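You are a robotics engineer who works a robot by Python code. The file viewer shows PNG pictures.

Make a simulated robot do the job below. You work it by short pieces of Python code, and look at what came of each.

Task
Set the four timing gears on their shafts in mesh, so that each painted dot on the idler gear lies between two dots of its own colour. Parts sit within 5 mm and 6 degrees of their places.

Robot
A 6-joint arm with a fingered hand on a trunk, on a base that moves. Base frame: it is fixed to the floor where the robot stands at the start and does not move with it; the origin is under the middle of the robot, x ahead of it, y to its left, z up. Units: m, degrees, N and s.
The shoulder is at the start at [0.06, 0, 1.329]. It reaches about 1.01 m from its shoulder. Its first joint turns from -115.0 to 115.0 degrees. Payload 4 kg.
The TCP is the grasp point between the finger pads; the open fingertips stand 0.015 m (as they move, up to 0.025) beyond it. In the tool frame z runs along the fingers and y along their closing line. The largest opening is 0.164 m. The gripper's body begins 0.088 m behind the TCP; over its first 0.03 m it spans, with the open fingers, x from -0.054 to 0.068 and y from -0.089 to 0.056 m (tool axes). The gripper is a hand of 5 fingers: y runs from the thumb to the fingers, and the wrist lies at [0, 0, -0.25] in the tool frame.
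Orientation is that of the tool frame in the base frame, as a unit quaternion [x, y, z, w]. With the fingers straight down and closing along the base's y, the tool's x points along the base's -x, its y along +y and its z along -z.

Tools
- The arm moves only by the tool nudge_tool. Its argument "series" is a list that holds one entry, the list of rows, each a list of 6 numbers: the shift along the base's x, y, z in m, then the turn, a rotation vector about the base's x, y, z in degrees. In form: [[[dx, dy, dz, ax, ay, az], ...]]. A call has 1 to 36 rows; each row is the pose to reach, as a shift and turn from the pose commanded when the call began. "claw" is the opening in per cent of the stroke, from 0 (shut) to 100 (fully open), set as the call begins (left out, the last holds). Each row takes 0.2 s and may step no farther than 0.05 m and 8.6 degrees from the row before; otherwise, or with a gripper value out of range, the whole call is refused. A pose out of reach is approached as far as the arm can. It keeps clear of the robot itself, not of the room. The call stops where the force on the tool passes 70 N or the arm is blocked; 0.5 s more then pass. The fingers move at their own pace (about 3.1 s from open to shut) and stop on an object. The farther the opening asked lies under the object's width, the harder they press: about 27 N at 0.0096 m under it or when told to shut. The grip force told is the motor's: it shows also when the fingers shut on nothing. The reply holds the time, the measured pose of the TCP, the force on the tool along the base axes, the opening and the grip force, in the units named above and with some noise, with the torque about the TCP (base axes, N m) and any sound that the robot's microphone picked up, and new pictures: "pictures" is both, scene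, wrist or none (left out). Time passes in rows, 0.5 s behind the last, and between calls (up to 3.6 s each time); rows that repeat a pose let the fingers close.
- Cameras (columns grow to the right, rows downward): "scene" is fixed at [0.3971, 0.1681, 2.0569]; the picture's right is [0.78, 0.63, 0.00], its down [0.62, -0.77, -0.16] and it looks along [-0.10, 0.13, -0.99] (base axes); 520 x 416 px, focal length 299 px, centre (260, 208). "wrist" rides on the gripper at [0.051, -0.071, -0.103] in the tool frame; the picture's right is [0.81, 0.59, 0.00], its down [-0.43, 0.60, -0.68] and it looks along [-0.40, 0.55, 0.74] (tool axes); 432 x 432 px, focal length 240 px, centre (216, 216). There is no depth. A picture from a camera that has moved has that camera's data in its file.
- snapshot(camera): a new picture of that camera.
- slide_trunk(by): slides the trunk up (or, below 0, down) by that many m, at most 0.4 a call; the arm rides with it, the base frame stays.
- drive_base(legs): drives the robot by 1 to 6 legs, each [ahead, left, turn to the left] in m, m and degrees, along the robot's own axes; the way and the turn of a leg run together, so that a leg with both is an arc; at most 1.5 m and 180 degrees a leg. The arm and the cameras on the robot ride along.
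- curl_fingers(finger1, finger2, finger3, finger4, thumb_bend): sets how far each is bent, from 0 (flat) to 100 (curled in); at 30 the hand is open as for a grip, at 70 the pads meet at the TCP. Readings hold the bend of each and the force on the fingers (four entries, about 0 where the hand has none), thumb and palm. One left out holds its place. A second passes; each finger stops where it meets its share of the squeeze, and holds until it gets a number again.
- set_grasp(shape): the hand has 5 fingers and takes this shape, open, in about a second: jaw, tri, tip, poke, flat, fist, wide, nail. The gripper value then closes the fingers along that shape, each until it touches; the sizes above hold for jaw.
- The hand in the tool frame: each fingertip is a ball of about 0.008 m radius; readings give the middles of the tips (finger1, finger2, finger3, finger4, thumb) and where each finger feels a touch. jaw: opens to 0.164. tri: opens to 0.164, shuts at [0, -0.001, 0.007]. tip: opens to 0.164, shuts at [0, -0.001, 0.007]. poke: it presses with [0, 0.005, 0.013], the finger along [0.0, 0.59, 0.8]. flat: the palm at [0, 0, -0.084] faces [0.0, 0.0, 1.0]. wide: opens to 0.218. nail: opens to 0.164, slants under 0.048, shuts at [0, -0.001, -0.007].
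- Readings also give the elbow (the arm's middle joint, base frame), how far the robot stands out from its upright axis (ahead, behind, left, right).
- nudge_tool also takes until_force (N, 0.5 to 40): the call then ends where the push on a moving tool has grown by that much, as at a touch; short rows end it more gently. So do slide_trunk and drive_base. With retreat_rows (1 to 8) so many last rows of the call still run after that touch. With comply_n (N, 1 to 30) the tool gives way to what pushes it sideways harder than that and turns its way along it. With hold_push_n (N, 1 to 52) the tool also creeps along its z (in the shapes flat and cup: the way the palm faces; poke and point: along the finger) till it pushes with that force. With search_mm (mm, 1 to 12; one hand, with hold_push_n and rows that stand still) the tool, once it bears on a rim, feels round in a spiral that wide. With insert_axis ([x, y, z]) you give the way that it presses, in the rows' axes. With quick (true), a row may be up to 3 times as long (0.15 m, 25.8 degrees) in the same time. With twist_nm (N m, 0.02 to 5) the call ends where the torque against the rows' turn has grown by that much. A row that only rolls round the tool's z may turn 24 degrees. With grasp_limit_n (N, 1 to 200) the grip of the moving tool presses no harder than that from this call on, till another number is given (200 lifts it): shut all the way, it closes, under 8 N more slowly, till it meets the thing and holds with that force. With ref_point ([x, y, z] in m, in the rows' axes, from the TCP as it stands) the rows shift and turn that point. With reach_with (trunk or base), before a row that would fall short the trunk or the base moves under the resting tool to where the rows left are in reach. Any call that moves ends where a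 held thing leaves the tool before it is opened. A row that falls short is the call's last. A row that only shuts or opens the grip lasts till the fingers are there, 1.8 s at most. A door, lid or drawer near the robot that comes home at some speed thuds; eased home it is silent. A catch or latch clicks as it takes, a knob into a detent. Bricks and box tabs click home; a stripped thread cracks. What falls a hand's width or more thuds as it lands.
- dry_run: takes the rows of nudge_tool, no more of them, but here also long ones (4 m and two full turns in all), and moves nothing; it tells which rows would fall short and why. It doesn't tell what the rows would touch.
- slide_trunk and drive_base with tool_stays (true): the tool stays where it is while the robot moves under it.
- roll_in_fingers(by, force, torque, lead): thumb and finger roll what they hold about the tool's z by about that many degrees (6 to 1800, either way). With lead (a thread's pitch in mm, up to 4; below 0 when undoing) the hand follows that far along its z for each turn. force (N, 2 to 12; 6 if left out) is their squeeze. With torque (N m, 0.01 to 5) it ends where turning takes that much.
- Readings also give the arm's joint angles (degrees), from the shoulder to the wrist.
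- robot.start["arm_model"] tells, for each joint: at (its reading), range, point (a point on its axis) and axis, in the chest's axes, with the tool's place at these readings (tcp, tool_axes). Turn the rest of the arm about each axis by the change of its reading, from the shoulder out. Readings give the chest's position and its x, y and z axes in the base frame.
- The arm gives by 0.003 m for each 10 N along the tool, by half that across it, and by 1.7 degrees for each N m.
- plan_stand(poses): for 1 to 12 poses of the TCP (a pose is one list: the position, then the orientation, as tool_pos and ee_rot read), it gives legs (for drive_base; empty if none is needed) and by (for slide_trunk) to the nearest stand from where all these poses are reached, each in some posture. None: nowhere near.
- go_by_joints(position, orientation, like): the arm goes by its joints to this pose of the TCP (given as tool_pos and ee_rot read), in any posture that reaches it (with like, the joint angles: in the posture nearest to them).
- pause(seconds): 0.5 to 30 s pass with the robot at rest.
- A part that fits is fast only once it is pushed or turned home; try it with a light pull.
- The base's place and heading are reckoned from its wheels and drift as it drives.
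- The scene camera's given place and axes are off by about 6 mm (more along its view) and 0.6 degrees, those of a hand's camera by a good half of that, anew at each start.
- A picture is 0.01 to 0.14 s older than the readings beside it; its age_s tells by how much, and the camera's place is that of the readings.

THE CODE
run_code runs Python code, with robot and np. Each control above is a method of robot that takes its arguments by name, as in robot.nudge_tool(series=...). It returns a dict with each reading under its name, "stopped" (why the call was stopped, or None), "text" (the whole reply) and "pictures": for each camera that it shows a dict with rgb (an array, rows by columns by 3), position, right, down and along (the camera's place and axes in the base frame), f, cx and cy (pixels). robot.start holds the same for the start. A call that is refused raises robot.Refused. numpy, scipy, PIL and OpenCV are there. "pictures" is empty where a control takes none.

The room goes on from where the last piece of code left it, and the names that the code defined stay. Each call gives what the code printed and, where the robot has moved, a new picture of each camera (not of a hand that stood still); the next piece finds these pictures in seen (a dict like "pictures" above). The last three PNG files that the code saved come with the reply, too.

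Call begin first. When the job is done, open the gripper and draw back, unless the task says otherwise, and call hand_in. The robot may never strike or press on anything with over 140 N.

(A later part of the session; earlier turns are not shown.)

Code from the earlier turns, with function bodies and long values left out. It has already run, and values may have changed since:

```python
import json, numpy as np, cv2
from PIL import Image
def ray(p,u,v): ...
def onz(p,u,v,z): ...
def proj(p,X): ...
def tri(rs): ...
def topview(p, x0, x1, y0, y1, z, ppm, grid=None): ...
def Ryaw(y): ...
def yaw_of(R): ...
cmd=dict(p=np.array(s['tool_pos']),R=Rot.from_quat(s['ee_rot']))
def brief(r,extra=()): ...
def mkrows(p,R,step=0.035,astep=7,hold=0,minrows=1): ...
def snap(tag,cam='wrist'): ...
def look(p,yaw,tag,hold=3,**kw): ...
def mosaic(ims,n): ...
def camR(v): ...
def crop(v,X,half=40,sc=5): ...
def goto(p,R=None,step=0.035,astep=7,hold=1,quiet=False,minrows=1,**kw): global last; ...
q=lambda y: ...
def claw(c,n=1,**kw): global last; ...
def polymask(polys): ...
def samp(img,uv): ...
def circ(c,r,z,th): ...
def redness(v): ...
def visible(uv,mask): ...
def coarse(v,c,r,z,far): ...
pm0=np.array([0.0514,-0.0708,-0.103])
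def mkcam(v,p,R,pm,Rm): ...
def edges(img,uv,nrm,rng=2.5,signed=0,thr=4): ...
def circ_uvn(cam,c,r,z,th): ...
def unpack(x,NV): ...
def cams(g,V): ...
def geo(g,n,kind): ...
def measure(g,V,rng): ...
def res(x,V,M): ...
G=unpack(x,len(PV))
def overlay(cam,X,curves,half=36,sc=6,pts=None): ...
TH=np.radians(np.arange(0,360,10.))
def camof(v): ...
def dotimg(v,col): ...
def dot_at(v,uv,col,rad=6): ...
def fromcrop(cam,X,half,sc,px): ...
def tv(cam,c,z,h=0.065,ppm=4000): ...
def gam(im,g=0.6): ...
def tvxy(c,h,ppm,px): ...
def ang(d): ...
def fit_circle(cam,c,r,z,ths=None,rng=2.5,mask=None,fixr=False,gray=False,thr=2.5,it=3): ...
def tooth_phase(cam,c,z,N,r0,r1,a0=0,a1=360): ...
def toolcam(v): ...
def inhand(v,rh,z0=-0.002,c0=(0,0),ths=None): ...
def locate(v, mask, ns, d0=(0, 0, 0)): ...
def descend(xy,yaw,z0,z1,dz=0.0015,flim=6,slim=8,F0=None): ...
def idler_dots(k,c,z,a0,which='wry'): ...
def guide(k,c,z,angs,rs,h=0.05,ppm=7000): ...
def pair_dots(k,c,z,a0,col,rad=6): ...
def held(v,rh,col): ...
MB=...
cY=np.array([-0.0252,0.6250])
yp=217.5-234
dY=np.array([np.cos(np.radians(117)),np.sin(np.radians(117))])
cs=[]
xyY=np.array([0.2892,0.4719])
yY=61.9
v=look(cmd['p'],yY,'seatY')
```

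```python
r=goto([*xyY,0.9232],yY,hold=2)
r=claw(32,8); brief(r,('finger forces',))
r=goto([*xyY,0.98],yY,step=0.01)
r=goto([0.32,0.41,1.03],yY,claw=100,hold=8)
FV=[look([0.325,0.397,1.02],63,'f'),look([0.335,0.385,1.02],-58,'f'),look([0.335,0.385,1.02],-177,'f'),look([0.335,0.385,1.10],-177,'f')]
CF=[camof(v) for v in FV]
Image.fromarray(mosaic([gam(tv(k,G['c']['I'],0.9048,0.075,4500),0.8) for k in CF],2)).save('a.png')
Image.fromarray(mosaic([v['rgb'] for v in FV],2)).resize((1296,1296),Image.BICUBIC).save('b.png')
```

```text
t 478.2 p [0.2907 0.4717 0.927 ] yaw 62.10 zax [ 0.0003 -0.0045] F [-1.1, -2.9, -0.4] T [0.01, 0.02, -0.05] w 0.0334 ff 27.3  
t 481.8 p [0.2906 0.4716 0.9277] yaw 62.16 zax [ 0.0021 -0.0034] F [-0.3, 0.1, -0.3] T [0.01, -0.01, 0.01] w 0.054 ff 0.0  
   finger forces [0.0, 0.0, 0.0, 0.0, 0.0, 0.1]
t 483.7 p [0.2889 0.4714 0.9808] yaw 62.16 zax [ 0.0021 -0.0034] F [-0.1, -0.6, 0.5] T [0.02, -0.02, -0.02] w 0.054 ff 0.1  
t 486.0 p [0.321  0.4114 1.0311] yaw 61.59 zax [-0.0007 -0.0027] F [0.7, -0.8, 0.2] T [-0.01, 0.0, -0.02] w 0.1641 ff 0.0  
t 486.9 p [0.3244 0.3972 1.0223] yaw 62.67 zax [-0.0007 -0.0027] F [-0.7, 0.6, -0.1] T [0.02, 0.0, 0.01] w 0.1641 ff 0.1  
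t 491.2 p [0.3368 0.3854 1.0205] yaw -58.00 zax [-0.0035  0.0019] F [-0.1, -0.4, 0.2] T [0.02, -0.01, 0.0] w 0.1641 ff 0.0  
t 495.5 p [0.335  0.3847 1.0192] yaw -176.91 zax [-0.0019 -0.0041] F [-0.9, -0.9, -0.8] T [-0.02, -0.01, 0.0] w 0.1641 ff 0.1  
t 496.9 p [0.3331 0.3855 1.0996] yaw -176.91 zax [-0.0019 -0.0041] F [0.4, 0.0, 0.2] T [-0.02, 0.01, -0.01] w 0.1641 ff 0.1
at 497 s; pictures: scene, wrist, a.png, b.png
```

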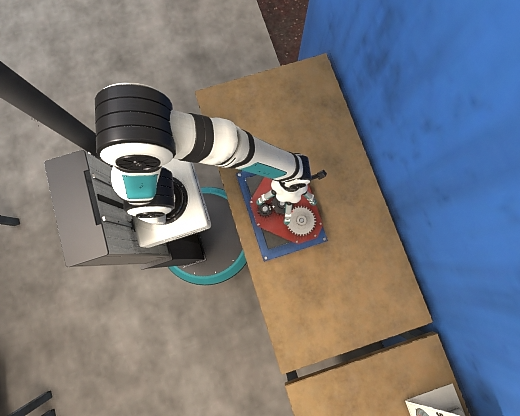

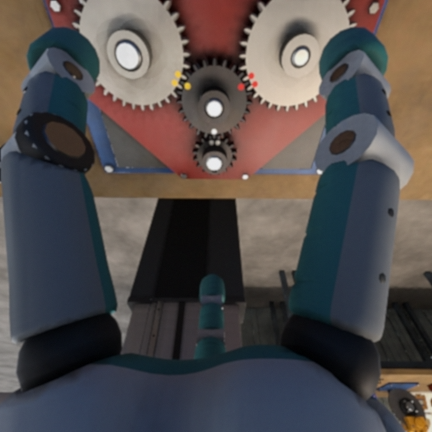

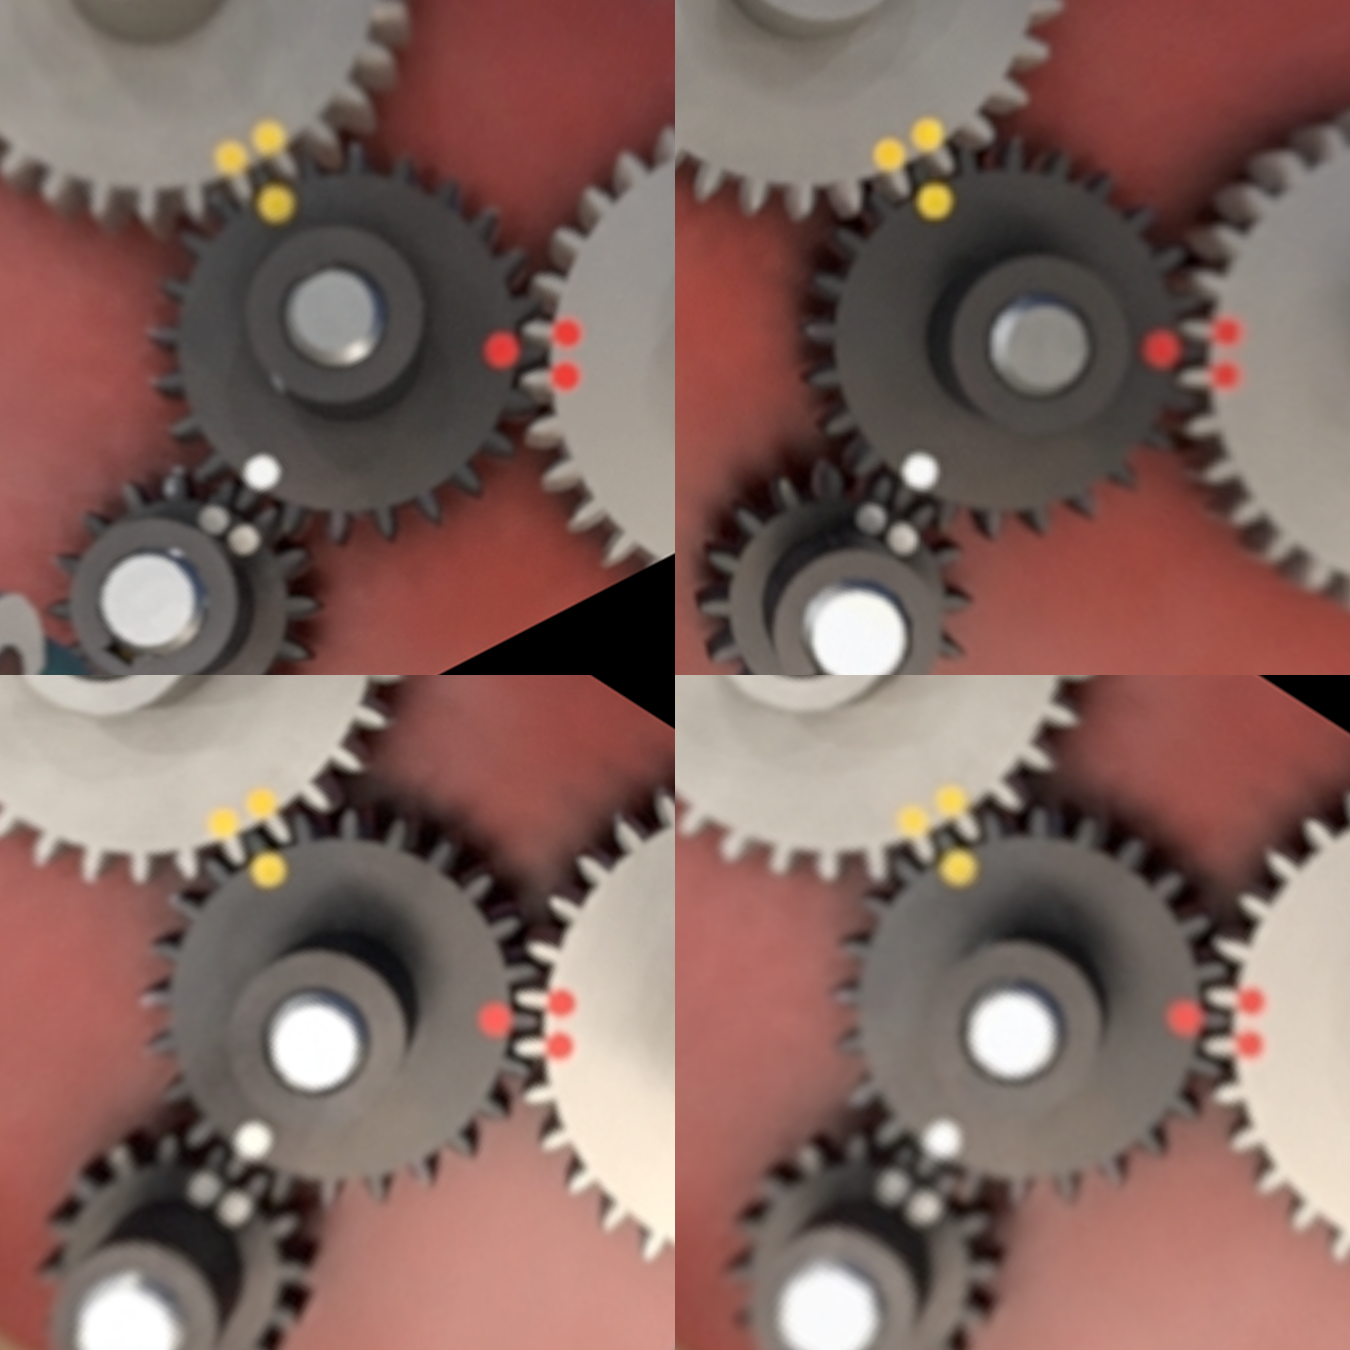

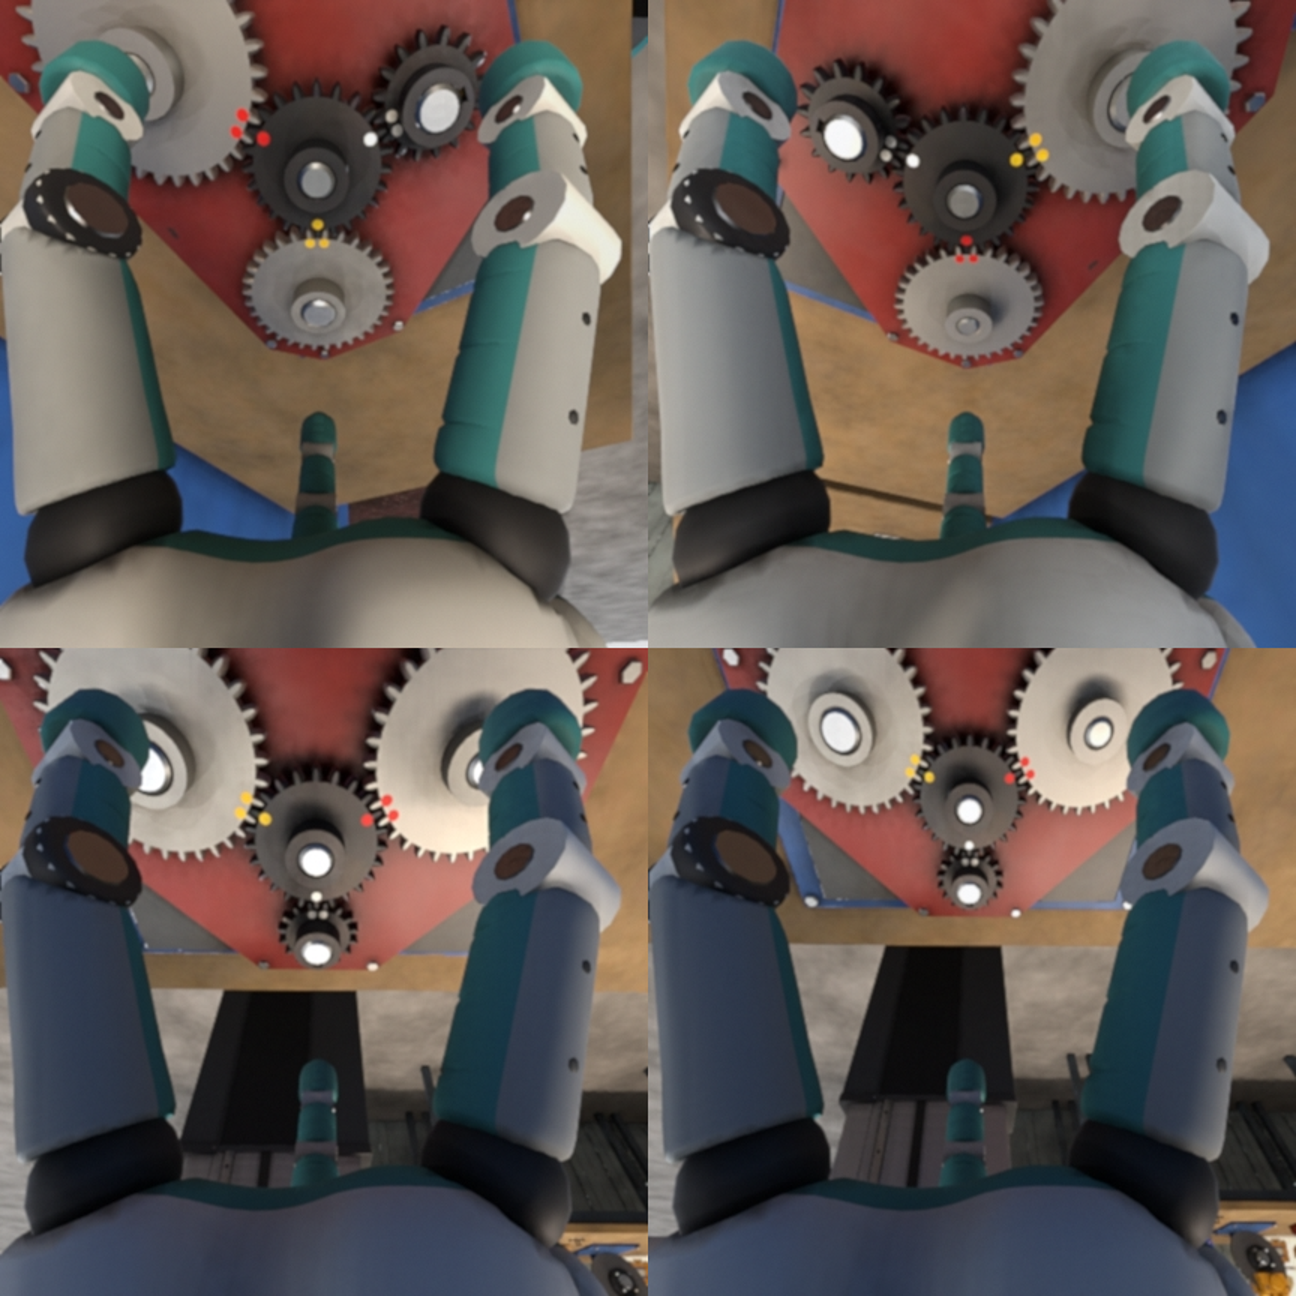

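```python
pk={'Iw':('w',[(262,472),(920,470),(253,1140)]),'Ir':('r',[(501,350),(1161,349),(495,1020)]),'Iy':('y',[(276,204),(934,201),(268,870)]),
'Y1':('y',[(231,158),(889,154),(223,824)]),'Y2':('y',[(268,137),(927,134),(261,803)]),'R1':('r',[(567,333),(1227,332),(561,1003)]),'R2':('r',[(565,376),(1225,376),(559,1046)]),
'S1':('w',[(214,519),(871,518),(204,1189)]),'S2':('w',[(244,539),(902,538),(235,1209)])}
P3={}
for n,(col,L) in pk.items():
    rs=[]
    for i,(a,b) in enumerate(L):
        xy=tvxy(G['c']['I'],0.075,4500,(a-675*(i%2),b-675*(i//2)))
        rs.append(ray(CF[i],*dot_at(CF[i],proj(CF[i],[*xy,0.9048]),col,3.2)))
    P3[n],e=tri(rs); print(n,P3[n])
cI3=(P3['Iw']+P3['Ir']+P3['Iy'])/3
for a,(b,c_) in dict(Iw=('S1','S2'),Ir=('R1','R2'),Iy=('Y1','Y2')).items():
    m=(P3[b]+P3[c_])/2; t=(P3[b]-P3[c_])[:2]; t/=np.linalg.norm(t)
    print(a,'side offset mm %.2f'%(1e3*(P3[a]-m)[:2]@t),'height diff mm %.2f'%(1e3*(m[2]-P3[a][2])),'idler dot angle %.1f'%ang(P3[a]-cI3))
r=goto([0.42,0.22,1.20],-90)
r=goto([0.48,-0.02,1.22],-90)
r=robot.pause(seconds=3)
p=snap('end','scene')
Image.fromarray(p['rgb'][145:270,225:350]).resize((1000,1000),Image.LANCZOS).save('a.png')
```

```text
Iw [0.313  0.3543 0.9014]
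Ir [0.3674 0.3816 0.9019]
Iy [0.3163 0.4151 0.9012]
Y1 [0.3061 0.4256 0.9009]
Y2 [0.3147 0.4301 0.9009]
R1 [0.3821 0.3854 0.902 ]
R2 [0.3817 0.3757 0.9021]
S1 [0.3025 0.3439 0.9019]
S2 [0.3094 0.3393 0.902 ]
Iw side offset mm 1.20 height diff mm 0.48 idler dot angle -123.3
Ir side offset mm 0.42 height diff mm 0.09 idler dot angle -3.4
Iy side offset mm 0.76 height diff mm -0.25 idler dot angle 116.8
t 500.0 p [0.4213 0.2185 1.2012] yaw -89.84 zax [0.0042 0.0014] F [-0.8, -0.9, 0.6] T [0.01, 0.02, 0.0] w 0.1641 ff 0.0  
t 502.7 p [ 0.483  -0.0185  1.221 ] yaw -90.00 zax [0.0042 0.0042] F [-0.4, 1.0, -0.1] T [0.02, 0.02, -0.01] w 0.1641 ff 0.0
at 506 s; pictures: scene, wrist, a.png
```

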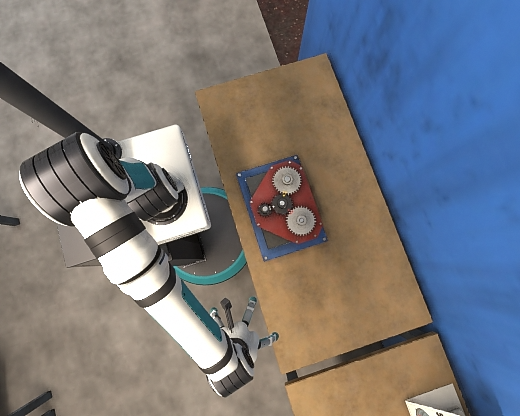

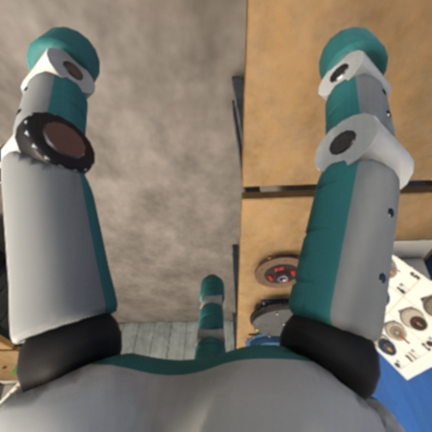

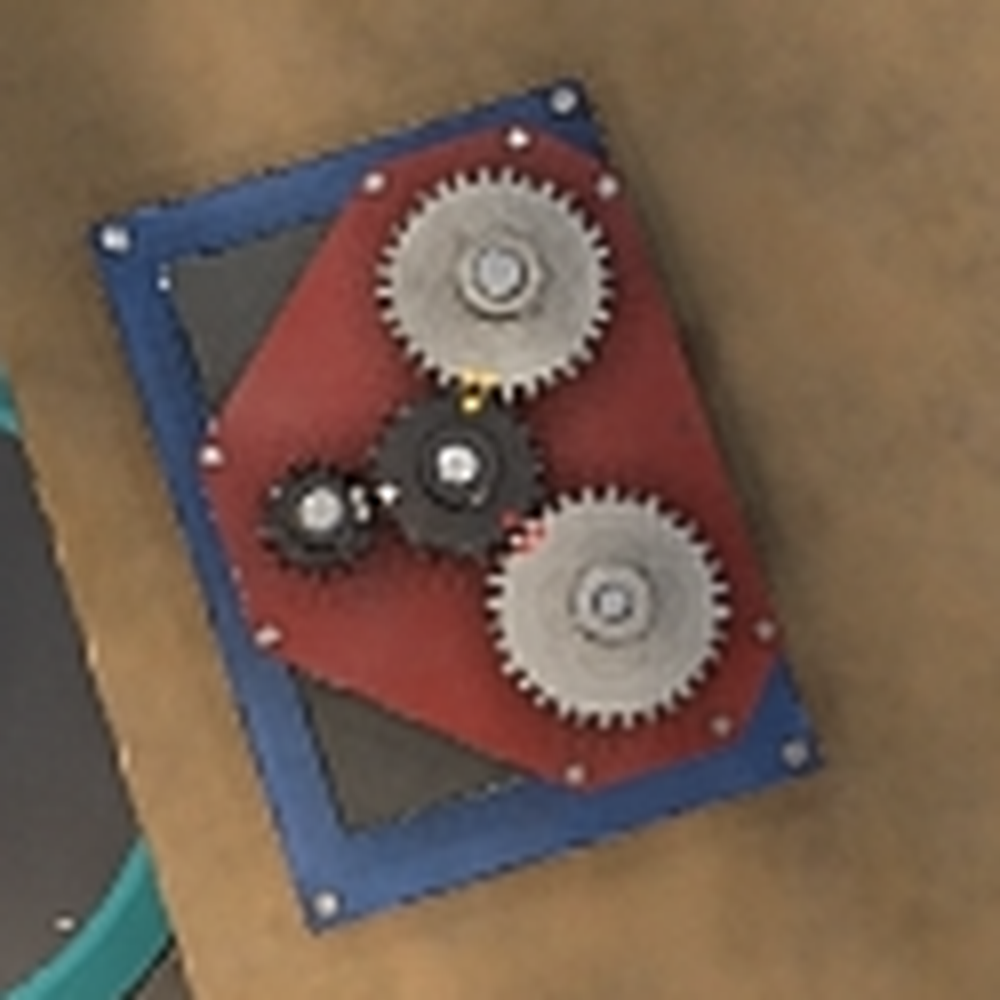

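Request:
hand_in()

```text
Handed in.
```

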